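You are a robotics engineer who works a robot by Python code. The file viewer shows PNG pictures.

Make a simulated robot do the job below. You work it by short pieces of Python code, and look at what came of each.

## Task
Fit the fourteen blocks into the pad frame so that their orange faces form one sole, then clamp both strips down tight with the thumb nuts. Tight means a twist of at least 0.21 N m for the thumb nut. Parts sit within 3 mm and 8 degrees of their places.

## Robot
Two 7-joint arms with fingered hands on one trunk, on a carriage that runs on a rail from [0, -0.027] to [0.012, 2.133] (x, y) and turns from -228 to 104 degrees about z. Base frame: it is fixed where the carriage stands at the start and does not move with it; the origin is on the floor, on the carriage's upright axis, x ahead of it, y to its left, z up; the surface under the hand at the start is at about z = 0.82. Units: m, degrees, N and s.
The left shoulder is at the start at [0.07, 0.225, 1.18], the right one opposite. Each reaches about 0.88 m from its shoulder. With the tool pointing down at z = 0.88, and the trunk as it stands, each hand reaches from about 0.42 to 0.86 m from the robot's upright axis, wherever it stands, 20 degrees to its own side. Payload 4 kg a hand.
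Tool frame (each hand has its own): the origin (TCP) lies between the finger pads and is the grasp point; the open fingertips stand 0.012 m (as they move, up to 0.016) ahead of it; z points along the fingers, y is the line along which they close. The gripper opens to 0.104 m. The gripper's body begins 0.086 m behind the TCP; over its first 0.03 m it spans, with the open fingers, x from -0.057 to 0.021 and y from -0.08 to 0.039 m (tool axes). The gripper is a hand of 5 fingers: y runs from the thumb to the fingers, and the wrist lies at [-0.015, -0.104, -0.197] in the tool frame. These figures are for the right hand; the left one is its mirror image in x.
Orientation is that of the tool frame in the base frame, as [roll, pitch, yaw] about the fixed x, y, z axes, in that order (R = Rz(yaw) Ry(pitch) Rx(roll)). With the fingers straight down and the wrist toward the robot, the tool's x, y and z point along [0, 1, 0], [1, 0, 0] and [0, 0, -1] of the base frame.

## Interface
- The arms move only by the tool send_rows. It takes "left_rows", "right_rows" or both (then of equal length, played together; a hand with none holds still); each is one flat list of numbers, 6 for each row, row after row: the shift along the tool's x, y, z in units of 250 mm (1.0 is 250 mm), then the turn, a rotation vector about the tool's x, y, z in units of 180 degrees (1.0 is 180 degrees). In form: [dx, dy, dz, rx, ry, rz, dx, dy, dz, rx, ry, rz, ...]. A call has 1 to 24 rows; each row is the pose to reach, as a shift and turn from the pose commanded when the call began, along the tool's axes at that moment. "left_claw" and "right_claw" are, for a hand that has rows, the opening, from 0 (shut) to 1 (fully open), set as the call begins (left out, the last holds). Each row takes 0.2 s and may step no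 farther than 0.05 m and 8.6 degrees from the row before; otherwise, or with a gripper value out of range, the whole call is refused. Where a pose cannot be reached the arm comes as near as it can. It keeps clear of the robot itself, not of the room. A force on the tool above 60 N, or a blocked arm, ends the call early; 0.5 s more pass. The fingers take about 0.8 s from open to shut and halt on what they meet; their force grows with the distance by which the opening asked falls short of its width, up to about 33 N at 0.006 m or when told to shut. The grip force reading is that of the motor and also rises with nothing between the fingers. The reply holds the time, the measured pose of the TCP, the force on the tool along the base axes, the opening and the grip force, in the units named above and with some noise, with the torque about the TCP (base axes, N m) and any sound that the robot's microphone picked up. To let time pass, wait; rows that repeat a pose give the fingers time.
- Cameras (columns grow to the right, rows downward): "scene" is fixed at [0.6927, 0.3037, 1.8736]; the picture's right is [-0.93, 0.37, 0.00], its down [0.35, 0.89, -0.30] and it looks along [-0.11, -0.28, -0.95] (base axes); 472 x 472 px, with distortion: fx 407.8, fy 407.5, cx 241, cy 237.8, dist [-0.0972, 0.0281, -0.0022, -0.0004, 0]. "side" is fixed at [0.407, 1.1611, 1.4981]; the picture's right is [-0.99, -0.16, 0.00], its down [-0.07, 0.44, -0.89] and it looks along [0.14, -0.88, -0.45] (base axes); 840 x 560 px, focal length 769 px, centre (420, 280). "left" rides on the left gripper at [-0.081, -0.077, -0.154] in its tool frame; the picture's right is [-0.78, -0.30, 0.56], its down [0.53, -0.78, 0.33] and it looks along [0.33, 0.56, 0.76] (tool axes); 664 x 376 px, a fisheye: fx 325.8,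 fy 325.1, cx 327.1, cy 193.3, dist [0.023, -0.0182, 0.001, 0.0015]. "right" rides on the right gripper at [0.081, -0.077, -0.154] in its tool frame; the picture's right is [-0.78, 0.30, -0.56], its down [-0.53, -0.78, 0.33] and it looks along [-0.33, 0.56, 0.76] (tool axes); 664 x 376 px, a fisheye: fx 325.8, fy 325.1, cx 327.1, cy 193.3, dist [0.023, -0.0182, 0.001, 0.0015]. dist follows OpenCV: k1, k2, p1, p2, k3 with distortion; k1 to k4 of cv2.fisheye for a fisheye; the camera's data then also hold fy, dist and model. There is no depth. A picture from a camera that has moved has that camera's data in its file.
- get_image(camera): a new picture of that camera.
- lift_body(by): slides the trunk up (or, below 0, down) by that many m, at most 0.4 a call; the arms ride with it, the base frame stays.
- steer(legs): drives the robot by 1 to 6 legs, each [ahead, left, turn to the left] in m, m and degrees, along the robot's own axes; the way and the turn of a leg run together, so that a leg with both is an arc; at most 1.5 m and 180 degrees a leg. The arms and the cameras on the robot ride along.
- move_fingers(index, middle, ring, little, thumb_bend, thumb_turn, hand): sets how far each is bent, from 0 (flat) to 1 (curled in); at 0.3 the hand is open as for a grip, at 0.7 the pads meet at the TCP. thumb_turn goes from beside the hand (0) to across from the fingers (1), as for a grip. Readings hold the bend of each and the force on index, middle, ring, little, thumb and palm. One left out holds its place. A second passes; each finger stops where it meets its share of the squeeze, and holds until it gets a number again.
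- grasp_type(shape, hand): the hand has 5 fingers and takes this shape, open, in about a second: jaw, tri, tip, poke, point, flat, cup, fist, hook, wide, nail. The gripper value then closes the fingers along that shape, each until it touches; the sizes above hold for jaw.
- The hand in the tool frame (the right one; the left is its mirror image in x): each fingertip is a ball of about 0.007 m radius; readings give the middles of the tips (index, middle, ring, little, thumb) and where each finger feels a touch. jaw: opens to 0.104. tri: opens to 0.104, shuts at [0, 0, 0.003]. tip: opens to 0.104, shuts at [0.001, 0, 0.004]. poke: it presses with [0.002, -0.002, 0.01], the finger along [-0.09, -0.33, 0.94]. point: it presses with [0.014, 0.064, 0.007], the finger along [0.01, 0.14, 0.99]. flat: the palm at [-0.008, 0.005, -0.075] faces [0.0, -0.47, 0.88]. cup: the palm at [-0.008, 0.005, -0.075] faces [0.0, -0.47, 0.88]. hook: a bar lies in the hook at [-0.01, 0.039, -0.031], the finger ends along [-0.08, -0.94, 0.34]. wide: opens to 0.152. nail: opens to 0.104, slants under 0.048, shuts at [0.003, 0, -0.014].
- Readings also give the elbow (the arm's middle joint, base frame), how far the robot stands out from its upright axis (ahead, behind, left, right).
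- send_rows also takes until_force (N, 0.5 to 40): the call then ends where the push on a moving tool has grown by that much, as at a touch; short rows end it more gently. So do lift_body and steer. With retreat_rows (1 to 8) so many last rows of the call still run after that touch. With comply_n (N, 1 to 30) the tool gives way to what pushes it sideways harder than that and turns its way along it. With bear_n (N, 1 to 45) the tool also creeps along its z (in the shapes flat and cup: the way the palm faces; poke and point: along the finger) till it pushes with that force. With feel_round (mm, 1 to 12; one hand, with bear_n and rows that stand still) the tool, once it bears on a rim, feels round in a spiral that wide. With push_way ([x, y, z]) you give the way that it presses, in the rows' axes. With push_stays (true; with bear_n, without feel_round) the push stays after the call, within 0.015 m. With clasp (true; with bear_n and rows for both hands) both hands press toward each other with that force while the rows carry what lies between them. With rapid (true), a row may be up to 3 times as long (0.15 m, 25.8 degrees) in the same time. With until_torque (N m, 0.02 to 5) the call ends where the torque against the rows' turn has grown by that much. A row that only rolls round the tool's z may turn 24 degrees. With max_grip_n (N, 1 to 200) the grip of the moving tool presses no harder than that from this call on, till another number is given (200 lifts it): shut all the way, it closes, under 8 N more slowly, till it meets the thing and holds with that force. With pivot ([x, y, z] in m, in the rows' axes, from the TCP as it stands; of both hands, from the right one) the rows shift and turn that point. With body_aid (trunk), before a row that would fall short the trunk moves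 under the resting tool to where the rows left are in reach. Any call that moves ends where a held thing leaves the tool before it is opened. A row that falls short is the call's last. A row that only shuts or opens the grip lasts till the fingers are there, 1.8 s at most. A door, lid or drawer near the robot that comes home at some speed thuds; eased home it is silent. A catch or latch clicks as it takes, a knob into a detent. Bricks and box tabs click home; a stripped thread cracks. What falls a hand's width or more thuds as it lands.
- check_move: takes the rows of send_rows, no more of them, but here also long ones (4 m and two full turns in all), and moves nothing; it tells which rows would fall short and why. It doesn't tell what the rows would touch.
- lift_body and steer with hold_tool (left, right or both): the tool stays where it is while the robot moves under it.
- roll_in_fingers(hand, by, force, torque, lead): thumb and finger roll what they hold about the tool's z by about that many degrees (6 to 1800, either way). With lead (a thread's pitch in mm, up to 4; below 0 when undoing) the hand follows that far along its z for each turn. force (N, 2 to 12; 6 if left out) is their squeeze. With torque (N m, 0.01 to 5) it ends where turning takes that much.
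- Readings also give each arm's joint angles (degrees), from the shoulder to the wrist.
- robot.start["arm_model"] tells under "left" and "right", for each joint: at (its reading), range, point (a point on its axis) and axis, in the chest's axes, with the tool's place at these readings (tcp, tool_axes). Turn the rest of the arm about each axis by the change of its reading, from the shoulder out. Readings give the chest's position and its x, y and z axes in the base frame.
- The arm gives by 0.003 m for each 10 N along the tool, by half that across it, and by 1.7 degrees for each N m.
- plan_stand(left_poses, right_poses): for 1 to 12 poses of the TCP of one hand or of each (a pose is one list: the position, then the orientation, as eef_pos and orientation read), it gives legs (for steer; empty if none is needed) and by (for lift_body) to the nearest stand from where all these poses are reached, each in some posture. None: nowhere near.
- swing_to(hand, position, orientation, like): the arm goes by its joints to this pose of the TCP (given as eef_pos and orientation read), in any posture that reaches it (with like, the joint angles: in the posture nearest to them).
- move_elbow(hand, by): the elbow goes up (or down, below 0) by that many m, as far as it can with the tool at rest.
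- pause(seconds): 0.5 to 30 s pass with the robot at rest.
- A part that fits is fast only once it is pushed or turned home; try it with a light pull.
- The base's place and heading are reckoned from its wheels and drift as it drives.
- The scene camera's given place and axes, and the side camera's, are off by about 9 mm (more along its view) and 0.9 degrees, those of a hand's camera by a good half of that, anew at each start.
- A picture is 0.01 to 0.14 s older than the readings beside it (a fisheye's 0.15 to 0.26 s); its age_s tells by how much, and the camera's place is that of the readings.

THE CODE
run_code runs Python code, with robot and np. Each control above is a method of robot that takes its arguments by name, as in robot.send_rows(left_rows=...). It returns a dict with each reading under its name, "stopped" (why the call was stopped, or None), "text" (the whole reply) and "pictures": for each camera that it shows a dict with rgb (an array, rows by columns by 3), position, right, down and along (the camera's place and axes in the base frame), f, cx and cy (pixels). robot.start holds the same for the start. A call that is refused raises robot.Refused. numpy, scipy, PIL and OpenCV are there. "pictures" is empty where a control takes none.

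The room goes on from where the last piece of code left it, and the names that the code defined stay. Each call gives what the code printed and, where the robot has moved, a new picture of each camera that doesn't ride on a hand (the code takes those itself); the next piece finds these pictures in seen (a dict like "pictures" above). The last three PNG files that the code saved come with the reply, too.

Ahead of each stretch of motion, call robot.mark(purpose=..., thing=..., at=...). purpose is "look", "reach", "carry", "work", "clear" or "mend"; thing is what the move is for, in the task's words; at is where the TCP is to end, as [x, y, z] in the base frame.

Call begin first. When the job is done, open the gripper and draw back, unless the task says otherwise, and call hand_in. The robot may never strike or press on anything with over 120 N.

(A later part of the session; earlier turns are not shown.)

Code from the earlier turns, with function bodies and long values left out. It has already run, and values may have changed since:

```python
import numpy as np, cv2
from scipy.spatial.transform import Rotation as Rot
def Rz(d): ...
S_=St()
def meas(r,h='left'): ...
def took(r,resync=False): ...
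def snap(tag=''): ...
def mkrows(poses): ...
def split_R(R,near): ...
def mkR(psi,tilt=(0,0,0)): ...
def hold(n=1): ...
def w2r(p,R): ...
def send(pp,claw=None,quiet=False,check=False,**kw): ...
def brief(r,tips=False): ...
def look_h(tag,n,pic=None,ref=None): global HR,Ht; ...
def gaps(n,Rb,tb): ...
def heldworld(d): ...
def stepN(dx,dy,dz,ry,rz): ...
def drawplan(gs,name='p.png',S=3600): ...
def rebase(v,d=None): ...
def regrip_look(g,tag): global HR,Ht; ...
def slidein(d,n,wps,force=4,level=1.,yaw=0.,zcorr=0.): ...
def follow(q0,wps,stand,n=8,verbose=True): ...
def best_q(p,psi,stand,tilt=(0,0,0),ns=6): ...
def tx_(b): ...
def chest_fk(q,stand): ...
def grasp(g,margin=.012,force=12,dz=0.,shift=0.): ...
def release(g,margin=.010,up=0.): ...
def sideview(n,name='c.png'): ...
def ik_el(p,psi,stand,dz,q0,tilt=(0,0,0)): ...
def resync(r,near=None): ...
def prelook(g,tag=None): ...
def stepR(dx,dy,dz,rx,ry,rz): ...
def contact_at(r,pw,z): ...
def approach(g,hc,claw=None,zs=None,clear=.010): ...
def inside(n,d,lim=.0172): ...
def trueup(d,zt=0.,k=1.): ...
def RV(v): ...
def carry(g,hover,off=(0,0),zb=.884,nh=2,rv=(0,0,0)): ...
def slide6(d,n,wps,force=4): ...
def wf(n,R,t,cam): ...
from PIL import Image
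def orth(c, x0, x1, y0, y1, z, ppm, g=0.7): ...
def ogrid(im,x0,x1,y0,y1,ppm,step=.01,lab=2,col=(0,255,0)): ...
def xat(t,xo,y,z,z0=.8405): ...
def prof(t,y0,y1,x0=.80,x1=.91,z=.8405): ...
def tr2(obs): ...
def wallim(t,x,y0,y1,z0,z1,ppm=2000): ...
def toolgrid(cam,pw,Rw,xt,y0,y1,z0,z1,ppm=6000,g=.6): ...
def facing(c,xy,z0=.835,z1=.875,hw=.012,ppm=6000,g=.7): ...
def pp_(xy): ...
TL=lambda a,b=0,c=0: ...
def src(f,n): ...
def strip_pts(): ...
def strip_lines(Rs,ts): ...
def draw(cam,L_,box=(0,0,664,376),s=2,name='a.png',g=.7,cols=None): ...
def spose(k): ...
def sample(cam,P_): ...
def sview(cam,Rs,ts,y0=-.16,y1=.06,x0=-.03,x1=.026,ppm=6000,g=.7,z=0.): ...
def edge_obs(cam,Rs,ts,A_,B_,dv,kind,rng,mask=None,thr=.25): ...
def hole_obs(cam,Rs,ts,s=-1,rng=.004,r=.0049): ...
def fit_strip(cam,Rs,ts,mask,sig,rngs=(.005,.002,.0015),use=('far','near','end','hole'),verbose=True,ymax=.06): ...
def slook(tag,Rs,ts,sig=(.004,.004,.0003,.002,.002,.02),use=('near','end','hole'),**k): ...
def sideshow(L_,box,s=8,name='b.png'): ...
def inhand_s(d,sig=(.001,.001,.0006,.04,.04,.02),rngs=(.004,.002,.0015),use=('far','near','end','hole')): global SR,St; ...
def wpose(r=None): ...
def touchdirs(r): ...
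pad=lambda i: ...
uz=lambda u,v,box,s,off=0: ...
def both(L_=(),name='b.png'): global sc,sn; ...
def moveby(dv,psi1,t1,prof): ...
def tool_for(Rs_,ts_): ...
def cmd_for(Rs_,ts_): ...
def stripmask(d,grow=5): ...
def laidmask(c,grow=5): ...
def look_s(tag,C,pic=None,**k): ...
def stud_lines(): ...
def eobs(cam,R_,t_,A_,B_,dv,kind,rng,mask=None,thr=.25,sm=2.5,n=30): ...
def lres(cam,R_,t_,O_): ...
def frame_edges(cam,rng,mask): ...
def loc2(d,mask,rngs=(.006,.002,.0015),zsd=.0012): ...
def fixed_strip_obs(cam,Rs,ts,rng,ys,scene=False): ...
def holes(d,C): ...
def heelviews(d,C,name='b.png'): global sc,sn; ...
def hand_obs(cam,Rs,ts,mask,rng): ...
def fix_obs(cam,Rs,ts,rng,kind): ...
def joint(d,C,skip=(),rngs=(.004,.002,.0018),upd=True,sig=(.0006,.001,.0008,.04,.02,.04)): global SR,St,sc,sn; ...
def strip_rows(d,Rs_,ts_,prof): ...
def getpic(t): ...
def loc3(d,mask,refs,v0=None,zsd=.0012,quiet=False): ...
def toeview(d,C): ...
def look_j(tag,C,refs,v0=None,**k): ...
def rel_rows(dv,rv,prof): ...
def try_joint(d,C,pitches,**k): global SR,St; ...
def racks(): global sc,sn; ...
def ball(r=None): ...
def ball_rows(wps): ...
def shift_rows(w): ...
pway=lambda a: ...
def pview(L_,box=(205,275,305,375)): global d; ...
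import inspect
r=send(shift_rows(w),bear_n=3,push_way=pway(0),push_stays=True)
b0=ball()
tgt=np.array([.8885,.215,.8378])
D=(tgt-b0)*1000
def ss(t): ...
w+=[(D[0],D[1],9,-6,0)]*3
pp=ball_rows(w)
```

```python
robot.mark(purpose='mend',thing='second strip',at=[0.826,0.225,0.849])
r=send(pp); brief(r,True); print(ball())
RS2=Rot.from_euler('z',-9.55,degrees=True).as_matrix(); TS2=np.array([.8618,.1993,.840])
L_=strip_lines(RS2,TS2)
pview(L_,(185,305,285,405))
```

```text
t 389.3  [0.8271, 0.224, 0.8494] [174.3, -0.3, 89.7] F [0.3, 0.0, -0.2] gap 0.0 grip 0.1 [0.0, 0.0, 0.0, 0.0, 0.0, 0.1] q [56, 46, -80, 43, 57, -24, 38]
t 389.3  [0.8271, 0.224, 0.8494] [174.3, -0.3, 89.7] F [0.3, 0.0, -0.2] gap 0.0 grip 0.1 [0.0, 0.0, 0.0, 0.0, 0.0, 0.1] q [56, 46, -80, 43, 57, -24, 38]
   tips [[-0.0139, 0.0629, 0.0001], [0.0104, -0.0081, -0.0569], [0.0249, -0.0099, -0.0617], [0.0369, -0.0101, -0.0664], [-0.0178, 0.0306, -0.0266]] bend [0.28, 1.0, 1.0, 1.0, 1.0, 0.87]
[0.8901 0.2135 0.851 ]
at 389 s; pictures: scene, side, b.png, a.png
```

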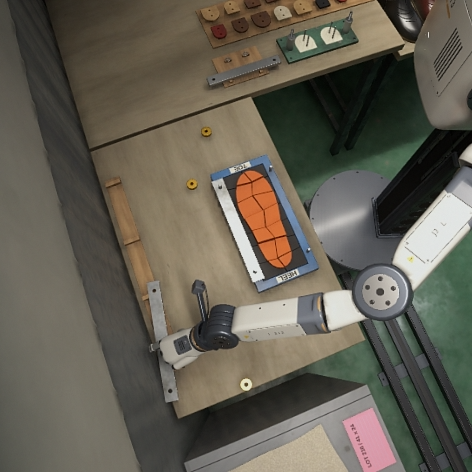

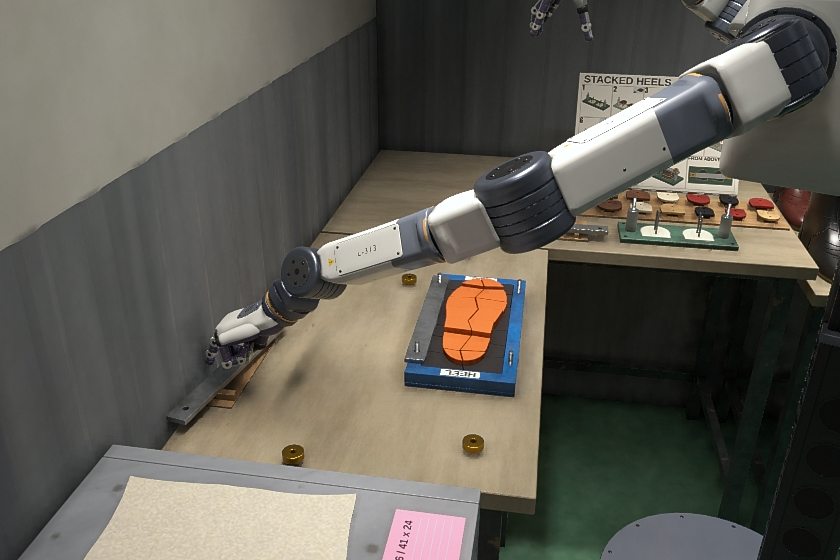

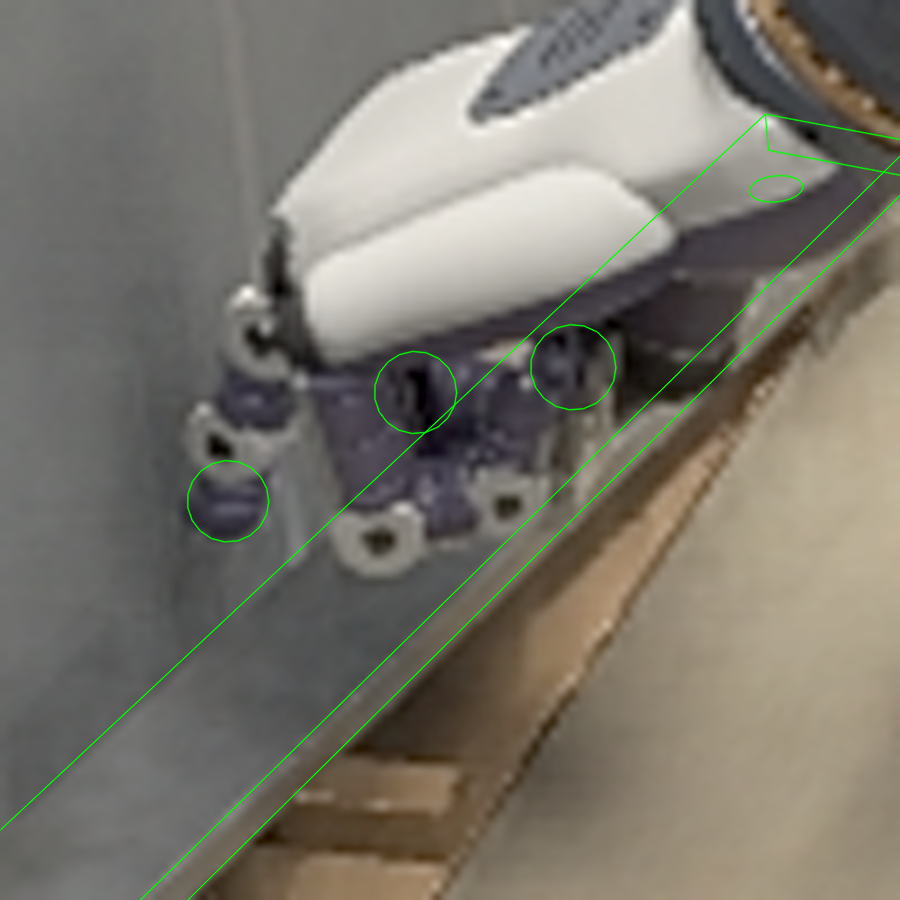

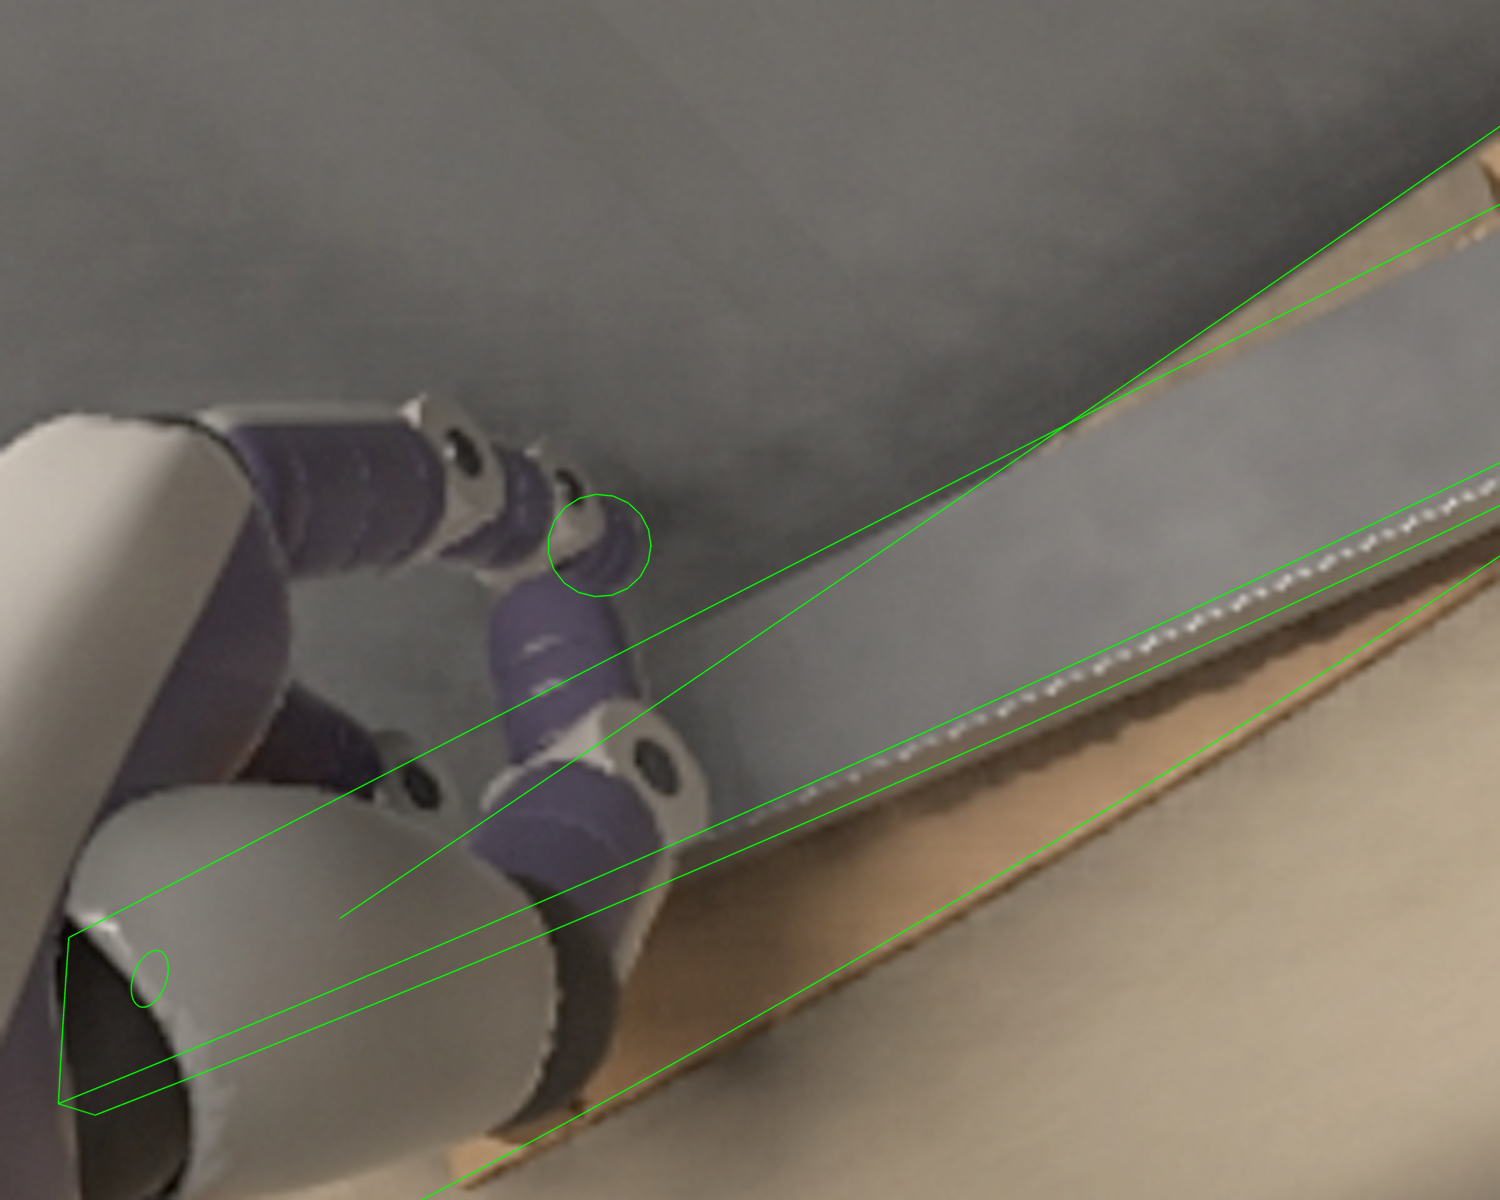

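```python
d=slook('hk1',RS2,TS2,use=('near','end','hole'))
Image.fromarray(sview(d['c0'],d['Rs'],d['ts'],y0=-.16,y1=.06)).save('a.png')
pw,Rw=wpose(); 
print(ball())
```

```text
strip moved [-1.18 -0.28 -0.13] [ 0.06  0.01 -0.57] sd [0.23 0.18 0.29] [0.11 0.11 0.12]
    {'ridge': (14, 0.05, 0.15), 'end': (3, -0.16, 0.04)} hole (array([-0.15, -0.15,  0.  ]), np.float64(3.0))
   TCP [0.8276 0.2278 0.8449] strip [0.8606 0.1992 0.8399] [  0.06   0.01 -10.12] tips from strip (mm) [[26.6, 19.3, 11.1], [-52.7, 30.1, 60.8], [-7.0, 9.4, 34.4]]
[0.8901 0.2135 0.851 ]
at 389 s; pictures: a.png
```

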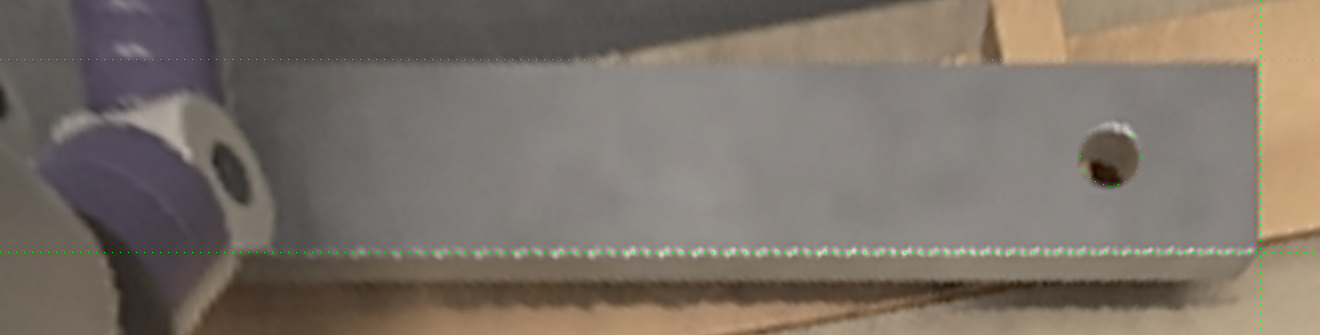

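```python
robot.mark(purpose='mend',thing='second strip',at=[0.797,0.224,0.836])
w=[(-.5,0,-4),(-1,0,-9),(-2,0,-12.5),(-5,0,-13.5),(-10,0,-13.5),(-16,0,-13.5),(-22,0,-13.5),(-26.5,0,-13.5),(-29,0,-13.5),(-30,0,-13.5),(-30,0,-13.5),(-30,0,-13.5)]
r=send(shift_rows(w)); brief(r,True); touchdirs(r); print(ball())
RS2=Rot.from_euler('z',0,degrees=True).as_matrix(); TS2=np.array([.8405,.201,.840])
d=slook('hk2',RS2,TS2,sig=(.004,.004,.0003,.002,.002,.04),use=('near','end','hole'))
Image.fromarray(sview(d['c0'],d['Rs'],d['ts'],y0=-.16,y1=.06)).save('a.png')
racks()
```

```text
t 392.1  [0.7966, 0.2236, 0.8366] [174.4, -0.2, 89.8] F [0.3, 0.3, -0.5] gap 0.0 grip 0.0 [0.2, 0.0, 0.0, 0.0, 0.1, 0.0] q [52, 51, -78, 53, 44, -26, 51]
t 392.1  [0.7966, 0.2236, 0.8366] [174.4, -0.2, 89.8] F [0.3, 0.3, -0.5] gap 0.0 grip 0.0 [0.2, 0.0, 0.0, 0.0, 0.1, 0.0] q [52, 51, -78, 53, 44, -26, 51]
   tips [[-0.0139, 0.0629, 0.0001], [0.0104, -0.0081, -0.0569], [0.0249, -0.0099, -0.0617], [0.0369, -0.0101, -0.0664], [-0.0178, 0.0306, -0.0266]] bend [0.29, 1.0, 1.0, 1.0, 1.0, 0.87]
[0.8597 0.2133 0.8381]
   strip moved [-3.69 -4.19 -0.  ] [-0.01  0.01 -0.37] sd [0.27 0.23 0.29] [0.11 0.11 0.14]
    {'ridge': (14, 0.02, 0.04), 'end': (3, 0.06, 0.04)} hole (array([-0.85,  0.25,  0.  ]), np.float64(3.0))
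   TCP [0.7971 0.2274 0.8321] strip [0.8368 0.1968 0.84  ] [-0.01  0.01 -0.37] tips from strip (mm) [[22.8, 16.6, -1.9], [-53.5, 40.5, 48.0], [-12.0, 12.5, 21.5]]
at 392 s; pictures: scene, side, a.png, b.png
```

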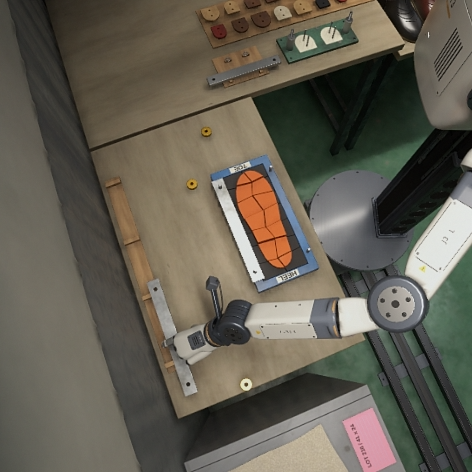

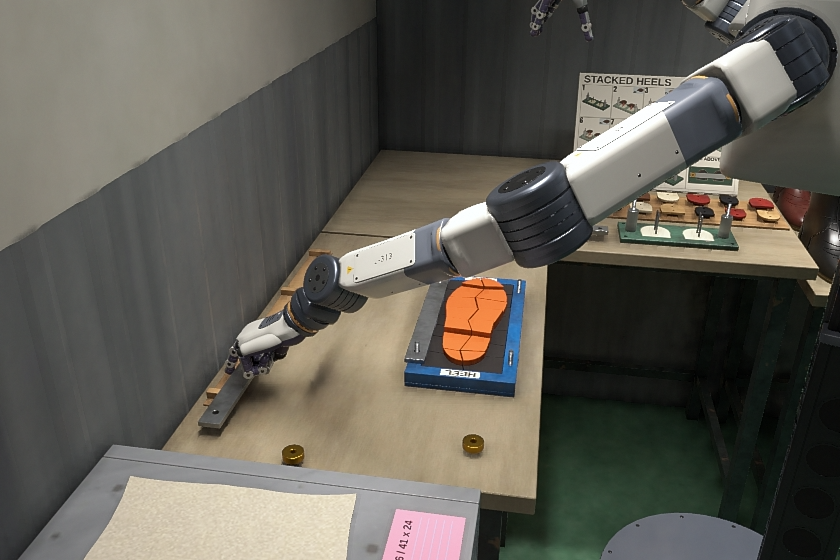

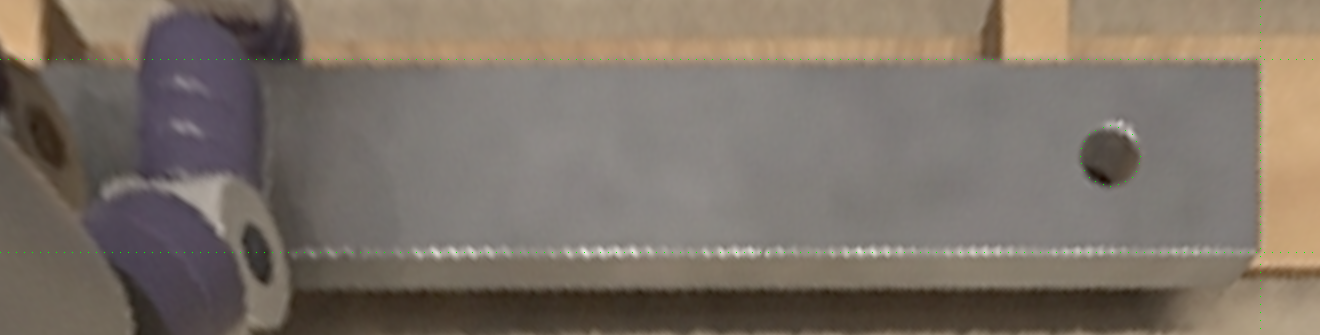

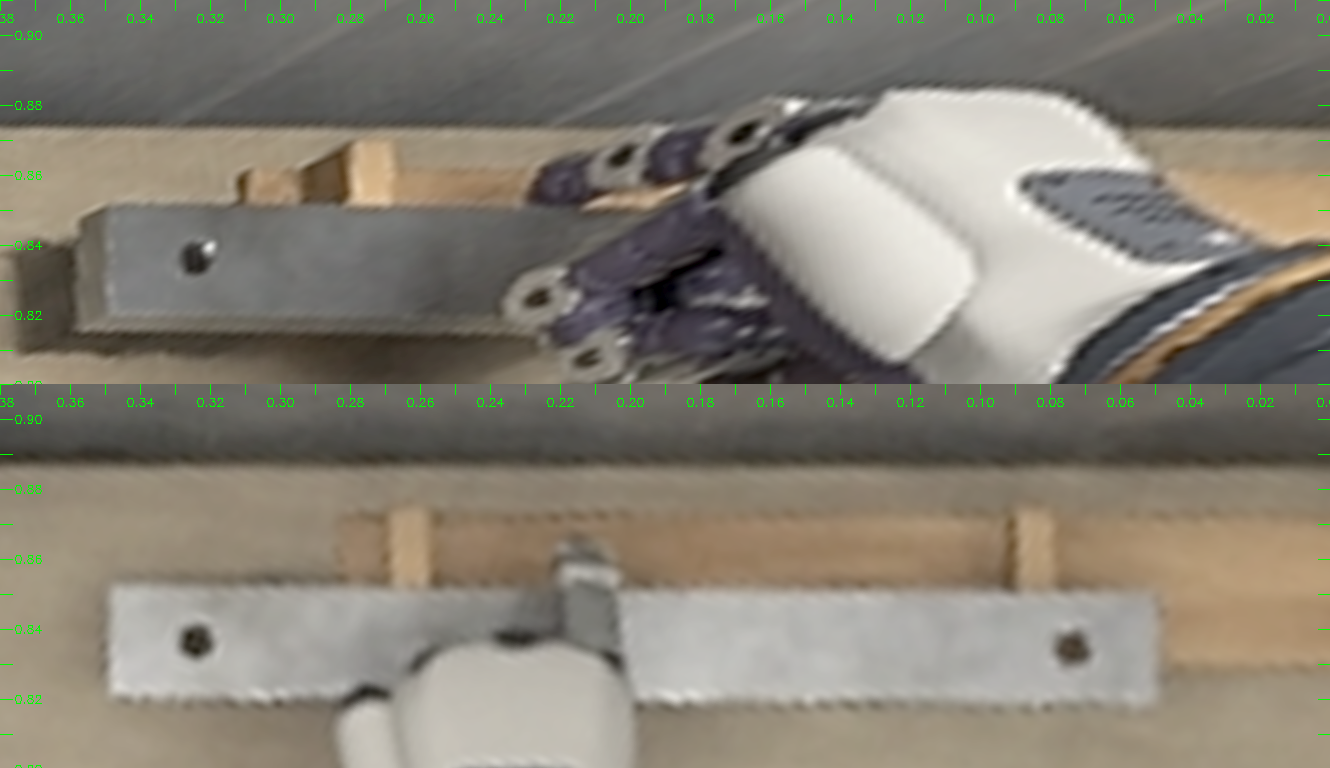

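```python
import glob,re,os
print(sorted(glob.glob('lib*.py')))
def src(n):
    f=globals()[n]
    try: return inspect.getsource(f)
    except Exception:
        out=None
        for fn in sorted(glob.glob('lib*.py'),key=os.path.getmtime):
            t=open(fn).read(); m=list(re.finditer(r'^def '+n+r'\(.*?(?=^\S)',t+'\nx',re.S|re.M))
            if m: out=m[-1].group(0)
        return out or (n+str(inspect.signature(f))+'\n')
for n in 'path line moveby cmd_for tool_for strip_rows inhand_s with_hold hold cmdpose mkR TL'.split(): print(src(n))
```

```text
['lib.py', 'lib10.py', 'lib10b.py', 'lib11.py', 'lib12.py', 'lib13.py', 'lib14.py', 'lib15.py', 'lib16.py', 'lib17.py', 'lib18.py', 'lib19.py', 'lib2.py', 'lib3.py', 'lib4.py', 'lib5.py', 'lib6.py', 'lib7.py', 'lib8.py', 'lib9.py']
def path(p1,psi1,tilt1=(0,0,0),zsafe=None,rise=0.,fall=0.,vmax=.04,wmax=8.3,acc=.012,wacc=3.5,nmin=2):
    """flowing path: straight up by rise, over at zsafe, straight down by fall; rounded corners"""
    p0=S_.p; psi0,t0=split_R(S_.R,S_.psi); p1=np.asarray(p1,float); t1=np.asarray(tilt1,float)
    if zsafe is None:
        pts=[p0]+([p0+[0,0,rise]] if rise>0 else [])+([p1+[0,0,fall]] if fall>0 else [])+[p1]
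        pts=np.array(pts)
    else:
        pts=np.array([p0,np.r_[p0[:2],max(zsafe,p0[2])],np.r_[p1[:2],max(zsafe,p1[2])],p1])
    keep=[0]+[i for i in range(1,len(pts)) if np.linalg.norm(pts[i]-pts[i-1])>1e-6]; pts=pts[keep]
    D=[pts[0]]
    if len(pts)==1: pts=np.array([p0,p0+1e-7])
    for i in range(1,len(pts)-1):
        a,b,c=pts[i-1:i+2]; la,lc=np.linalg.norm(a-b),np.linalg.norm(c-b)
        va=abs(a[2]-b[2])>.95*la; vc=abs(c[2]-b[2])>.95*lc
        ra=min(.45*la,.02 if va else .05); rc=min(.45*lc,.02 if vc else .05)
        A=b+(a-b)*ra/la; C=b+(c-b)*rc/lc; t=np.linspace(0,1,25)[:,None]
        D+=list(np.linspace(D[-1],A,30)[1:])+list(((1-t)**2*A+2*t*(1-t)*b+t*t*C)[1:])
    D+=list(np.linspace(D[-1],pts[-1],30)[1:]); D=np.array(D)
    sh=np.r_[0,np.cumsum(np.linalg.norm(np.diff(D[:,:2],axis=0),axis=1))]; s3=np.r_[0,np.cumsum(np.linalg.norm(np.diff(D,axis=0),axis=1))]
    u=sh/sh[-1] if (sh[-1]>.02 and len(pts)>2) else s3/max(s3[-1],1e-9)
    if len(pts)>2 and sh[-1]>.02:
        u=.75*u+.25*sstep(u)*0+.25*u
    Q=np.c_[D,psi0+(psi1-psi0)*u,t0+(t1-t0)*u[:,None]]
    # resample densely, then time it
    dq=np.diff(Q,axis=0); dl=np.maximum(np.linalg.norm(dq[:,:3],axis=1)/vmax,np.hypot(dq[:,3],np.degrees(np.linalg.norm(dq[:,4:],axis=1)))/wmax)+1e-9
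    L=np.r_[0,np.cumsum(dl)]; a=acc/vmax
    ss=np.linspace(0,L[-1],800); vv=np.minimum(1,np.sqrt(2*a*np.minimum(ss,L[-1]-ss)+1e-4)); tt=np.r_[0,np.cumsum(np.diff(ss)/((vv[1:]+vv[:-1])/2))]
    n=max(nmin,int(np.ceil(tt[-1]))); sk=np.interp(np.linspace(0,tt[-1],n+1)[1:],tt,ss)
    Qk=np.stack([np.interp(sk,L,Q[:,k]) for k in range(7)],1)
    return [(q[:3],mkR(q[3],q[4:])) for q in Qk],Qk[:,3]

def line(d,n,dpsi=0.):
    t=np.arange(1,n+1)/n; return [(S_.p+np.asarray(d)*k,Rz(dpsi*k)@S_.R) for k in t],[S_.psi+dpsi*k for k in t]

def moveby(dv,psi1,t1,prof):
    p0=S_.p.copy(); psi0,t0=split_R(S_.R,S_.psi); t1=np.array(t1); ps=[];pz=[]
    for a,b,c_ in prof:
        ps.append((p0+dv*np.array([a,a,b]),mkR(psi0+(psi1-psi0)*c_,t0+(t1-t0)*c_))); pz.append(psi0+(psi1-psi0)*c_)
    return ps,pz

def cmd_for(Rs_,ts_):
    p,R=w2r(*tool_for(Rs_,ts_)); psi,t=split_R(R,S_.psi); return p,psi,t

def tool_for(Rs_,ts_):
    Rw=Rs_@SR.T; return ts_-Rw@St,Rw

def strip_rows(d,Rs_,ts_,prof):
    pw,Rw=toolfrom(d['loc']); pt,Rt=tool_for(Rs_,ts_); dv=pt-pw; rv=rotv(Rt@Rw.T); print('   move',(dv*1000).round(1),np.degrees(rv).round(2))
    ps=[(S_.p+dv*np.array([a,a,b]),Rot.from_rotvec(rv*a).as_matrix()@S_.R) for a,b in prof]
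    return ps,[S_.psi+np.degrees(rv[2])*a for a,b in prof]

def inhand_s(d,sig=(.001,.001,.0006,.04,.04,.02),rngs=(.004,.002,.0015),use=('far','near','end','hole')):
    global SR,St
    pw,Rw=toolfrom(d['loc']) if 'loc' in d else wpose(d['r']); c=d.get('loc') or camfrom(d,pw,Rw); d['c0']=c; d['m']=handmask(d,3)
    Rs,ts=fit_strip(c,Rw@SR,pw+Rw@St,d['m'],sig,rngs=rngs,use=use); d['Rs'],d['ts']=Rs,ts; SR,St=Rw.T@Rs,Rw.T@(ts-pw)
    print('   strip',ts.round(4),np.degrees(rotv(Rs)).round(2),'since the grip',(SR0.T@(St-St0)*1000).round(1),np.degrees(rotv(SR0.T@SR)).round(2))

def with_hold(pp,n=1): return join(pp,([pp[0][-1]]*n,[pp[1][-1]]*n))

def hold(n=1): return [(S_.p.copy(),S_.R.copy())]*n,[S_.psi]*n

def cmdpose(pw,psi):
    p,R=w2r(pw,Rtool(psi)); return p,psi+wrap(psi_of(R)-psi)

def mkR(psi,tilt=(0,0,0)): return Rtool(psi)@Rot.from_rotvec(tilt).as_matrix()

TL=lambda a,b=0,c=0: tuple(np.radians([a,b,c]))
at 392 s; pictures: none, as the robot has not moved
```

```python
def wcmd(pw,psi,tilt=(0,0,0)):
    p,R=w2r(np.array(pw,float),mkR(psi,tilt)); ps,t=split_R(R,psi); return p,ps,t
RS2,TS2=d['Rs'],np.array([.8362,.198,.840])
robot.mark(purpose='clear',thing='second strip',at=[0.812,0.2,0.882])
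p,ps,t=wcmd([.812,.203,.879],-.4,TL(-3)); dv=p-S_.p; print(dv)
pp=moveby(dv,ps,t,[(.1,.05,0),(.16,.25,0),(.3,.55,.2),(.65,.85,.6),(.92,.97,.9),(1,1,1)])
r=send(pp)
robot.mark(purpose='reach',thing='second strip',at=[0.836,0.194,0.862])
r=took(robot.grasp_type(shape='tri',hand='left')); brief(r,True)
p,ps,t=wcmd([.8362,.198,.860],-.4,TL(-3)); dv=p-S_.p
pp=moveby(dv,ps,t,[(.03,.03,.1),(.15,.1,.3),(.4,.3,.6),(.7,.6,.8),(.92,.88,1),(1,1,1),(1,1,1),(1,1,1)])
r=send(pp,claw=47/104); brief(r,True)
d=slook('g3a',RS2,TS2,use=('near','end','hole'))
Image.fromarray(sview(d['c0'],d['Rs'],d['ts'],y0=-.16,y1=.06)).save('a.png')
_=sideshow(strip_lines(RS2,TS2),(185,305,305,435),8)
```

```text
[ 0.0151 -0.0274  0.0453]
t 393.5  [0.8118, 0.1962, 0.8816] [177.4, 0.0, 89.6] F [0.2, -0.7, -0.2] gap 0.0 grip 0.1 [0.1, 0.0, 0.0, 0.0, 0.0, 0.1] q [60, 50, -81, 55, 53, -34, 45]
t 394.4  [0.8115, 0.196, 0.8811] [177.4, 0.0, 89.6] F [0.2, 1.0, 0.6] gap 0.0983 grip 0.0 [0.1, 0.0, 0.1, 0.1, 0.1, 0.0] q [60, 50, -81, 55, 53, -34, 45]
   tips [[-0.0085, 0.0591, 0.0032], [0.0087, 0.0559, 0.0044], [0.0255, -0.0079, -0.0576], [0.0365, -0.0092, -0.0632], [-0.0012, -0.056, 0.0029]] bend [0.3, 0.32, 0.96, 0.97, 0.33, 0.97]
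t 397.2  [0.8364, 0.1931, 0.8613] [177.4, 0.0, 89.6] F [-0.2, -0.4, -0.7] gap 0.0465 grip 0.1 [0.0, 0.1, 0.0, 0.0, 0.0, 0.1] q [60, 43, -80, 40, 61, -30, 33]
t 397.2  [0.8364, 0.1931, 0.8613] [177.4, 0.0, 89.6] F [-0.2, -0.4, -0.7] gap 0.0465 grip 0.1 [0.0, 0.1, 0.0, 0.0, 0.0, 0.1] q [60, 43, -80, 40, 61, -30, 33]
   tips [[-0.0087, 0.0309, 0.0048], [0.009, 0.0306, 0.0036], [0.0252, -0.0071, -0.0554], [0.037, -0.0073, -0.0611], [-0.0001, -0.0309, 0.0029]] bend [0.51, 0.52, 0.95, 0.96, 0.52, 1.0]
   strip moved [0.11 1.49 0.02] [-0.01  0.01  0.04] sd [0.22 0.15 0.29] [0.11 0.11 0.13]
    {'ridge': (11, 0.02, 0.05), 'end': (3, 0.09, 0.08)} hole (array([-1.25,  0.15,  0.  ]), np.float64(3.0))
   TCP [0.8369 0.1969 0.8568] strip [0.8363 0.1995 0.84  ] [-0.02  0.02 -0.33] tips from strip (mm) [[31.7, -11.3, 13.4], [31.3, 6.4, 14.6], [-30.1, -2.6, 12.4]]
at 397 s; pictures: scene, side, a.png, b.png
```

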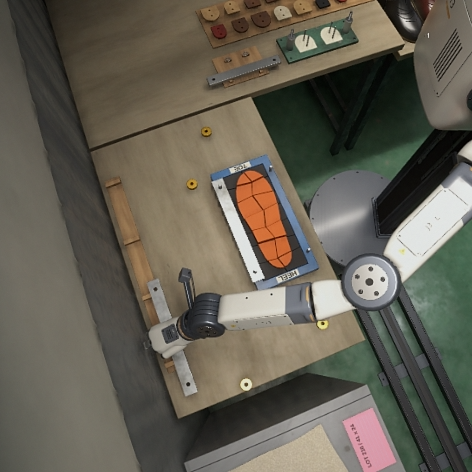

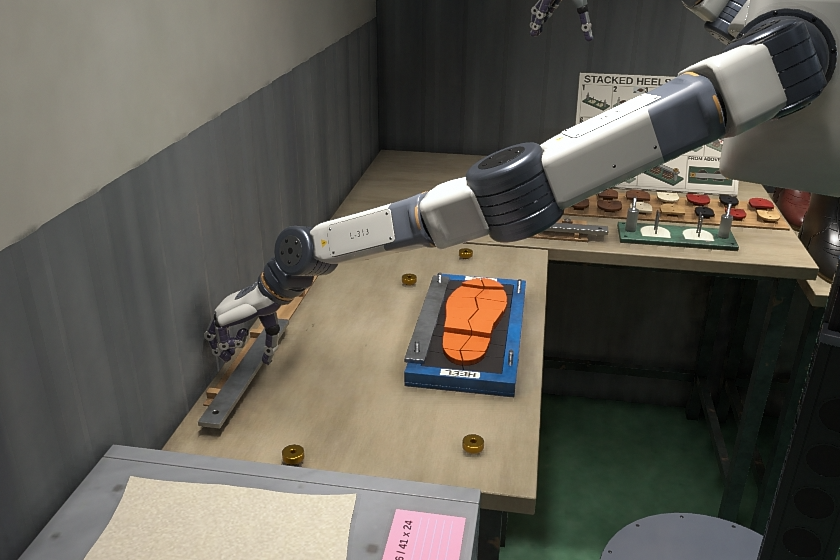

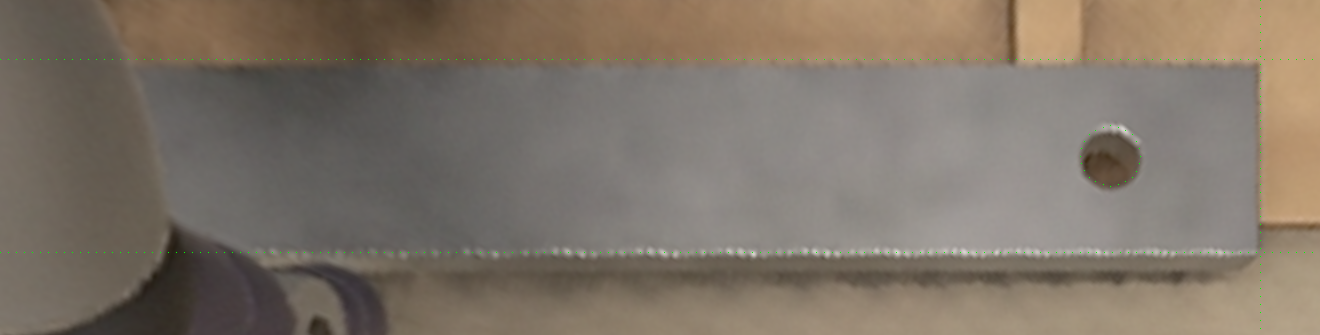

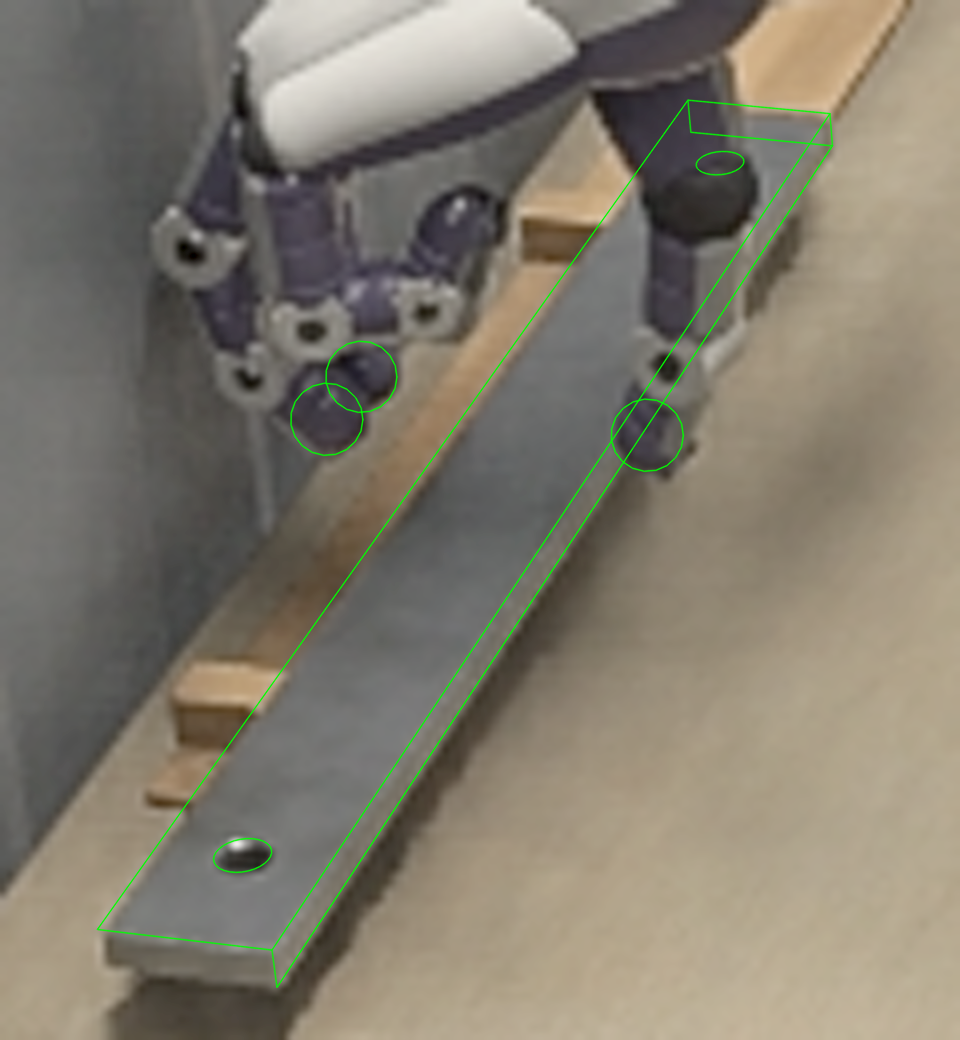

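```python
robot.mark(purpose='reach',thing='second strip',at=[0.8358,0.1955,0.8435])
pp=rel_rows((-.7,2.4,-17.6),(0,0,0),[(.3,.12),(.7,.4),(1,.72),(1,.93),(1,1),(1,1),(1,1)])
r=send(pp); brief(r,True)
d=slook('g3b',RS2,TS2,use=('near','end','hole'))
Image.fromarray(sview(d['c0'],d['Rs'],d['ts'],y0=-.16,y1=.06)).save('a.png')
_=sideshow(strip_lines(RS2,TS2),(195,325,295,415),10)
```

```text
t 398.7  [0.8343, 0.1954, 0.8425] [177.4, 0.0, 89.6] F [0.0, -0.7, -0.1] gap 0.0465 grip 0.0 [0.0, 0.0, 0.1, 0.0, 0.0, 0.1] q [58, 40, -79, 35, 64, -28, 30]
t 398.7  [0.8343, 0.1954, 0.8425] [177.4, 0.0, 89.6] F [0.0, -0.7, -0.1] gap 0.0465 grip 0.0 [0.0, 0.0, 0.1, 0.0, 0.0, 0.1] q [58, 40, -79, 35, 64, -28, 30]
   tips [[-0.0087, 0.0309, 0.0048], [0.009, 0.0306, 0.0036], [0.0252, -0.0071, -0.0554], [0.037, -0.0073, -0.0611], [-0.0001, -0.0309, 0.0029]] bend [0.51, 0.52, 0.95, 0.96, 0.52, 1.0]
   strip moved [-2.14  1.83 -0.1 ] [0.04 0.01 0.07] sd [0.21 0.17 0.29] [0.11 0.11 0.12]
    {'ridge': (12, 0.02, 0.06), 'end': (3, -0.11, 0.04)} hole (array([-1.25,  0.05,  0.  ]), np.float64(3.0))
   TCP [0.8348 0.1992 0.838 ] strip [0.8341 0.1998 0.8399] [ 0.03  0.02 -0.29] tips from strip (mm) [[31.8, -9.4, -5.3], [31.5, 8.3, -4.1], [-30.0, -0.6, -6.2]]
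at 399 s; pictures: scene, side, a.png, b.png
```

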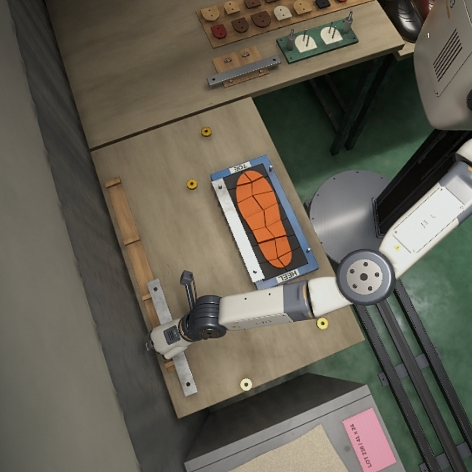

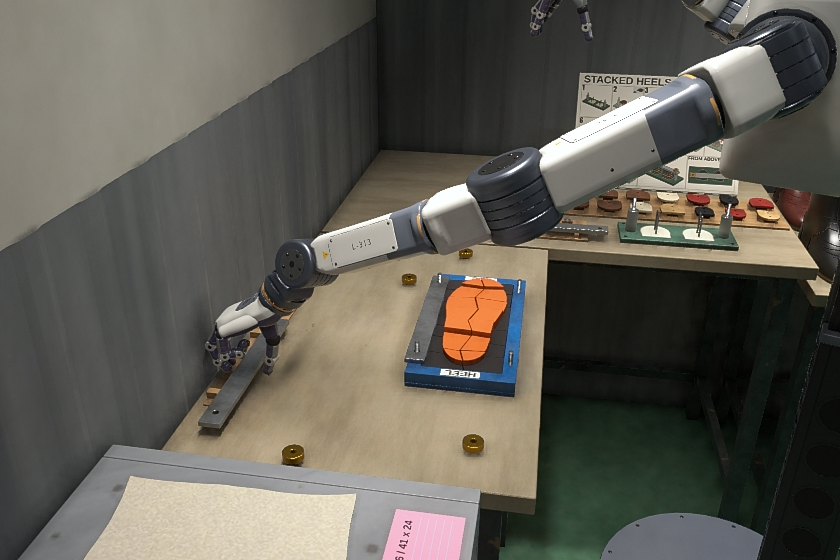

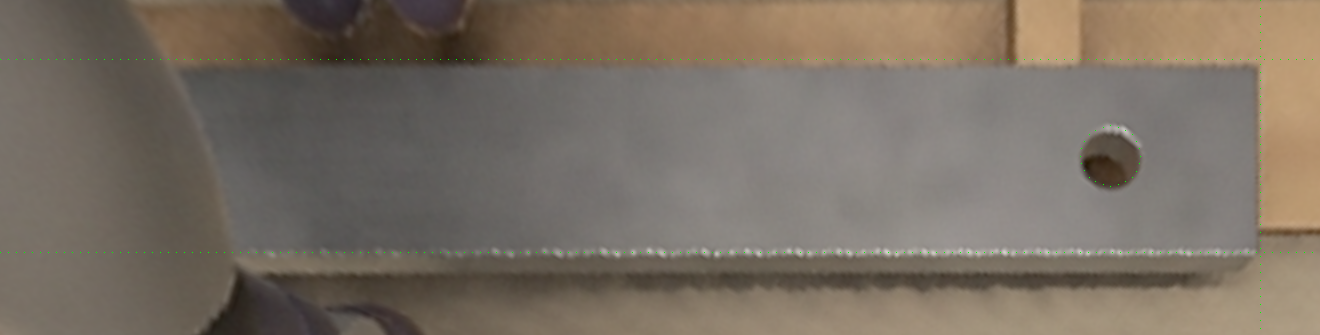

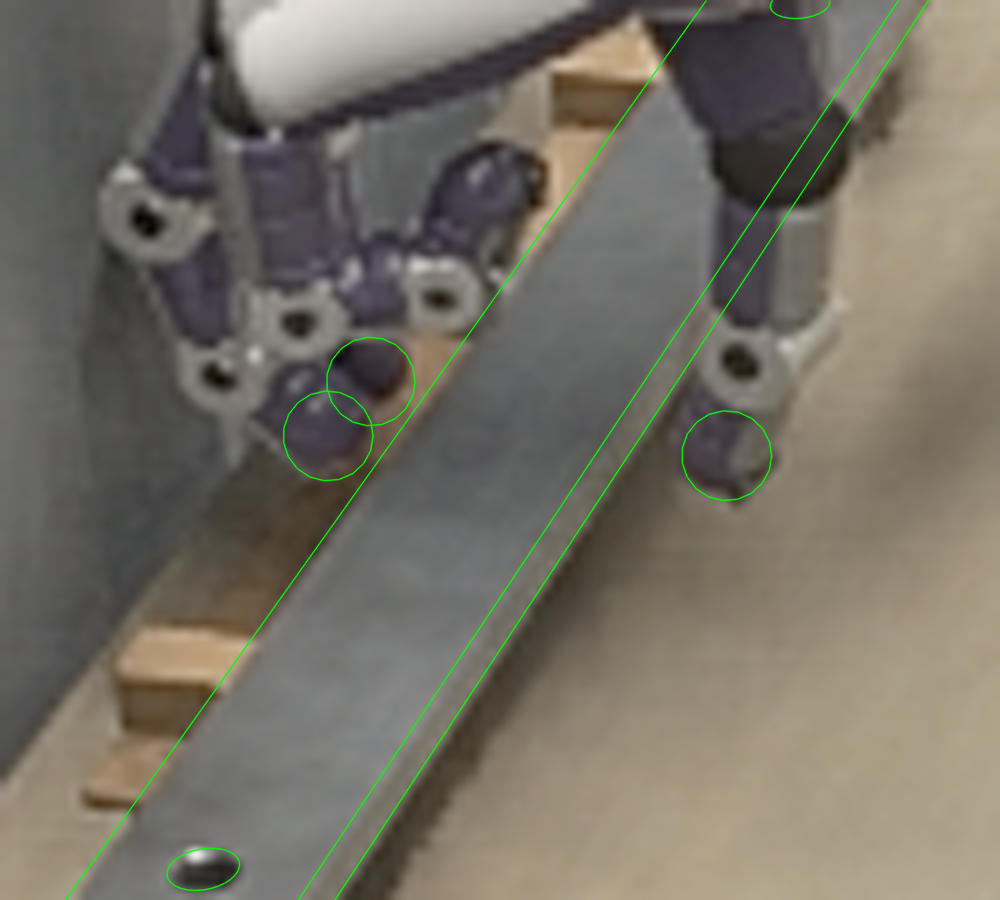

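```python
dpre=d; pw,Rw=wpose(); SR=Rw.T@d['Rs']; St=Rw.T@(d['ts']-pw); SR0,St0=SR.copy(),St.copy()
r=send(hold(3),claw=0,max_grip_n=11); brief(r,True); touchdirs(r)
robot.mark(purpose='carry',thing='second strip',at=[0.832,0.1955,0.862])
r=send(shift_rows([(0,0,1.5),(0,0,5),(-.5,0,10),(-1.5,0,15),(-2,0,18),(-2,0,18),(-2,0,18)])); brief(r,True); touchdirs(r)
d=snap('g3c'); inhand_s(d,use=('near','end','hole'))
Image.fromarray(sview(d['c0'],d['Rs'],d['ts'],y0=-.16,y1=.06)).save('a.png')
_=sideshow(strip_lines(d['Rs'],d['ts']),(185,295,305,435),7)
```

```text
t 400.6  [0.8343, 0.1953, 0.8424] [177.4, -0.1, 89.6] F [1.0, 0.8, -0.2] gap 0.0273 grip 10.8 [4.6, 5.6, 0.0, 0.1, 10.1, 0.0] q [58, 40, -79, 35, 64, -28, 30]
t 400.6  [0.8343, 0.1953, 0.8424] [177.4, -0.1, 89.6] F [1.0, 0.8, -0.2] gap 0.0273 grip 10.8 [4.6, 5.6, 0.0, 0.1, 10.1, 0.0] q [58, 40, -79, 35, 64, -28, 30]
   tips [[-0.0093, 0.02, 0.0038], [0.0089, 0.0199, 0.0041], [0.0249, -0.0069, -0.0633], [0.0356, -0.0081, -0.0678], [-0.0002, -0.0224, 0.0028]] bend [0.6, 0.6, 1.0, 1.0, 0.59, 1.0]
   finger 0 touch from ball centre (world mm) [-4.5  0.5 -0.2] elev -3.0
   finger 1 touch from ball centre (world mm) [-4.9  0.1  1.2] elev 14.0
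   finger 4 touch from ball centre (world mm) [5.9 1.  0.7] elev 6.0
t 402.1  [0.8334, 0.1965, 0.8599] [177.4, -0.1, 89.6] F [0.5, -0.5, -2.3] gap 0.0277 grip 10.9 [4.6, 5.4, 0.0, 0.0, 9.9, 0.1] q [59, 43, -79, 41, 61, -30, 34]
t 402.1  [0.8334, 0.1965, 0.8599] [177.4, -0.1, 89.6] F [0.5, -0.5, -2.3] gap 0.0277 grip 10.9 [4.6, 5.4, 0.0, 0.0, 9.9, 0.1] q [59, 43, -79, 41, 61, -30, 34]
   tips [[-0.0093, 0.02, 0.0038], [0.0089, 0.0199, 0.0041], [0.0247, -0.0048, -0.065], [0.0368, -0.0054, -0.0709], [-0.0002, -0.0224, 0.0028]] bend [0.6, 0.6, 1.0, 1.0, 0.59, 1.0]
   finger 0 touch from ball centre (world mm) [-6.2 -0.1 -0.8] elev -7.0
   finger 1 touch from ball centre (world mm) [-5.2  0.9  1.3] elev 14.0
   finger 4 touch from ball centre (world mm) [5.6 1.1 0.6] elev 6.0
   strip moved [-0.59 -0.16 -0.15] [0.25 1.33 0.13] sd [0.35 0.29 0.58] [0.39 1.72 0.21]
    {'ridge': (11, 0.02, 0.06), 'end': (3, 0.02, 0.06)} hole (array([-1.05,  0.05,  0.  ]), np.float64(3.0))
   strip [0.8326 0.2008 0.8572] [ 0.38  1.35 -0.16] since the grip [-0.6 -0.2 -0.2] [0.25 1.33 0.13]
at 402 s; pictures: scene, side, a.png, b.png
```

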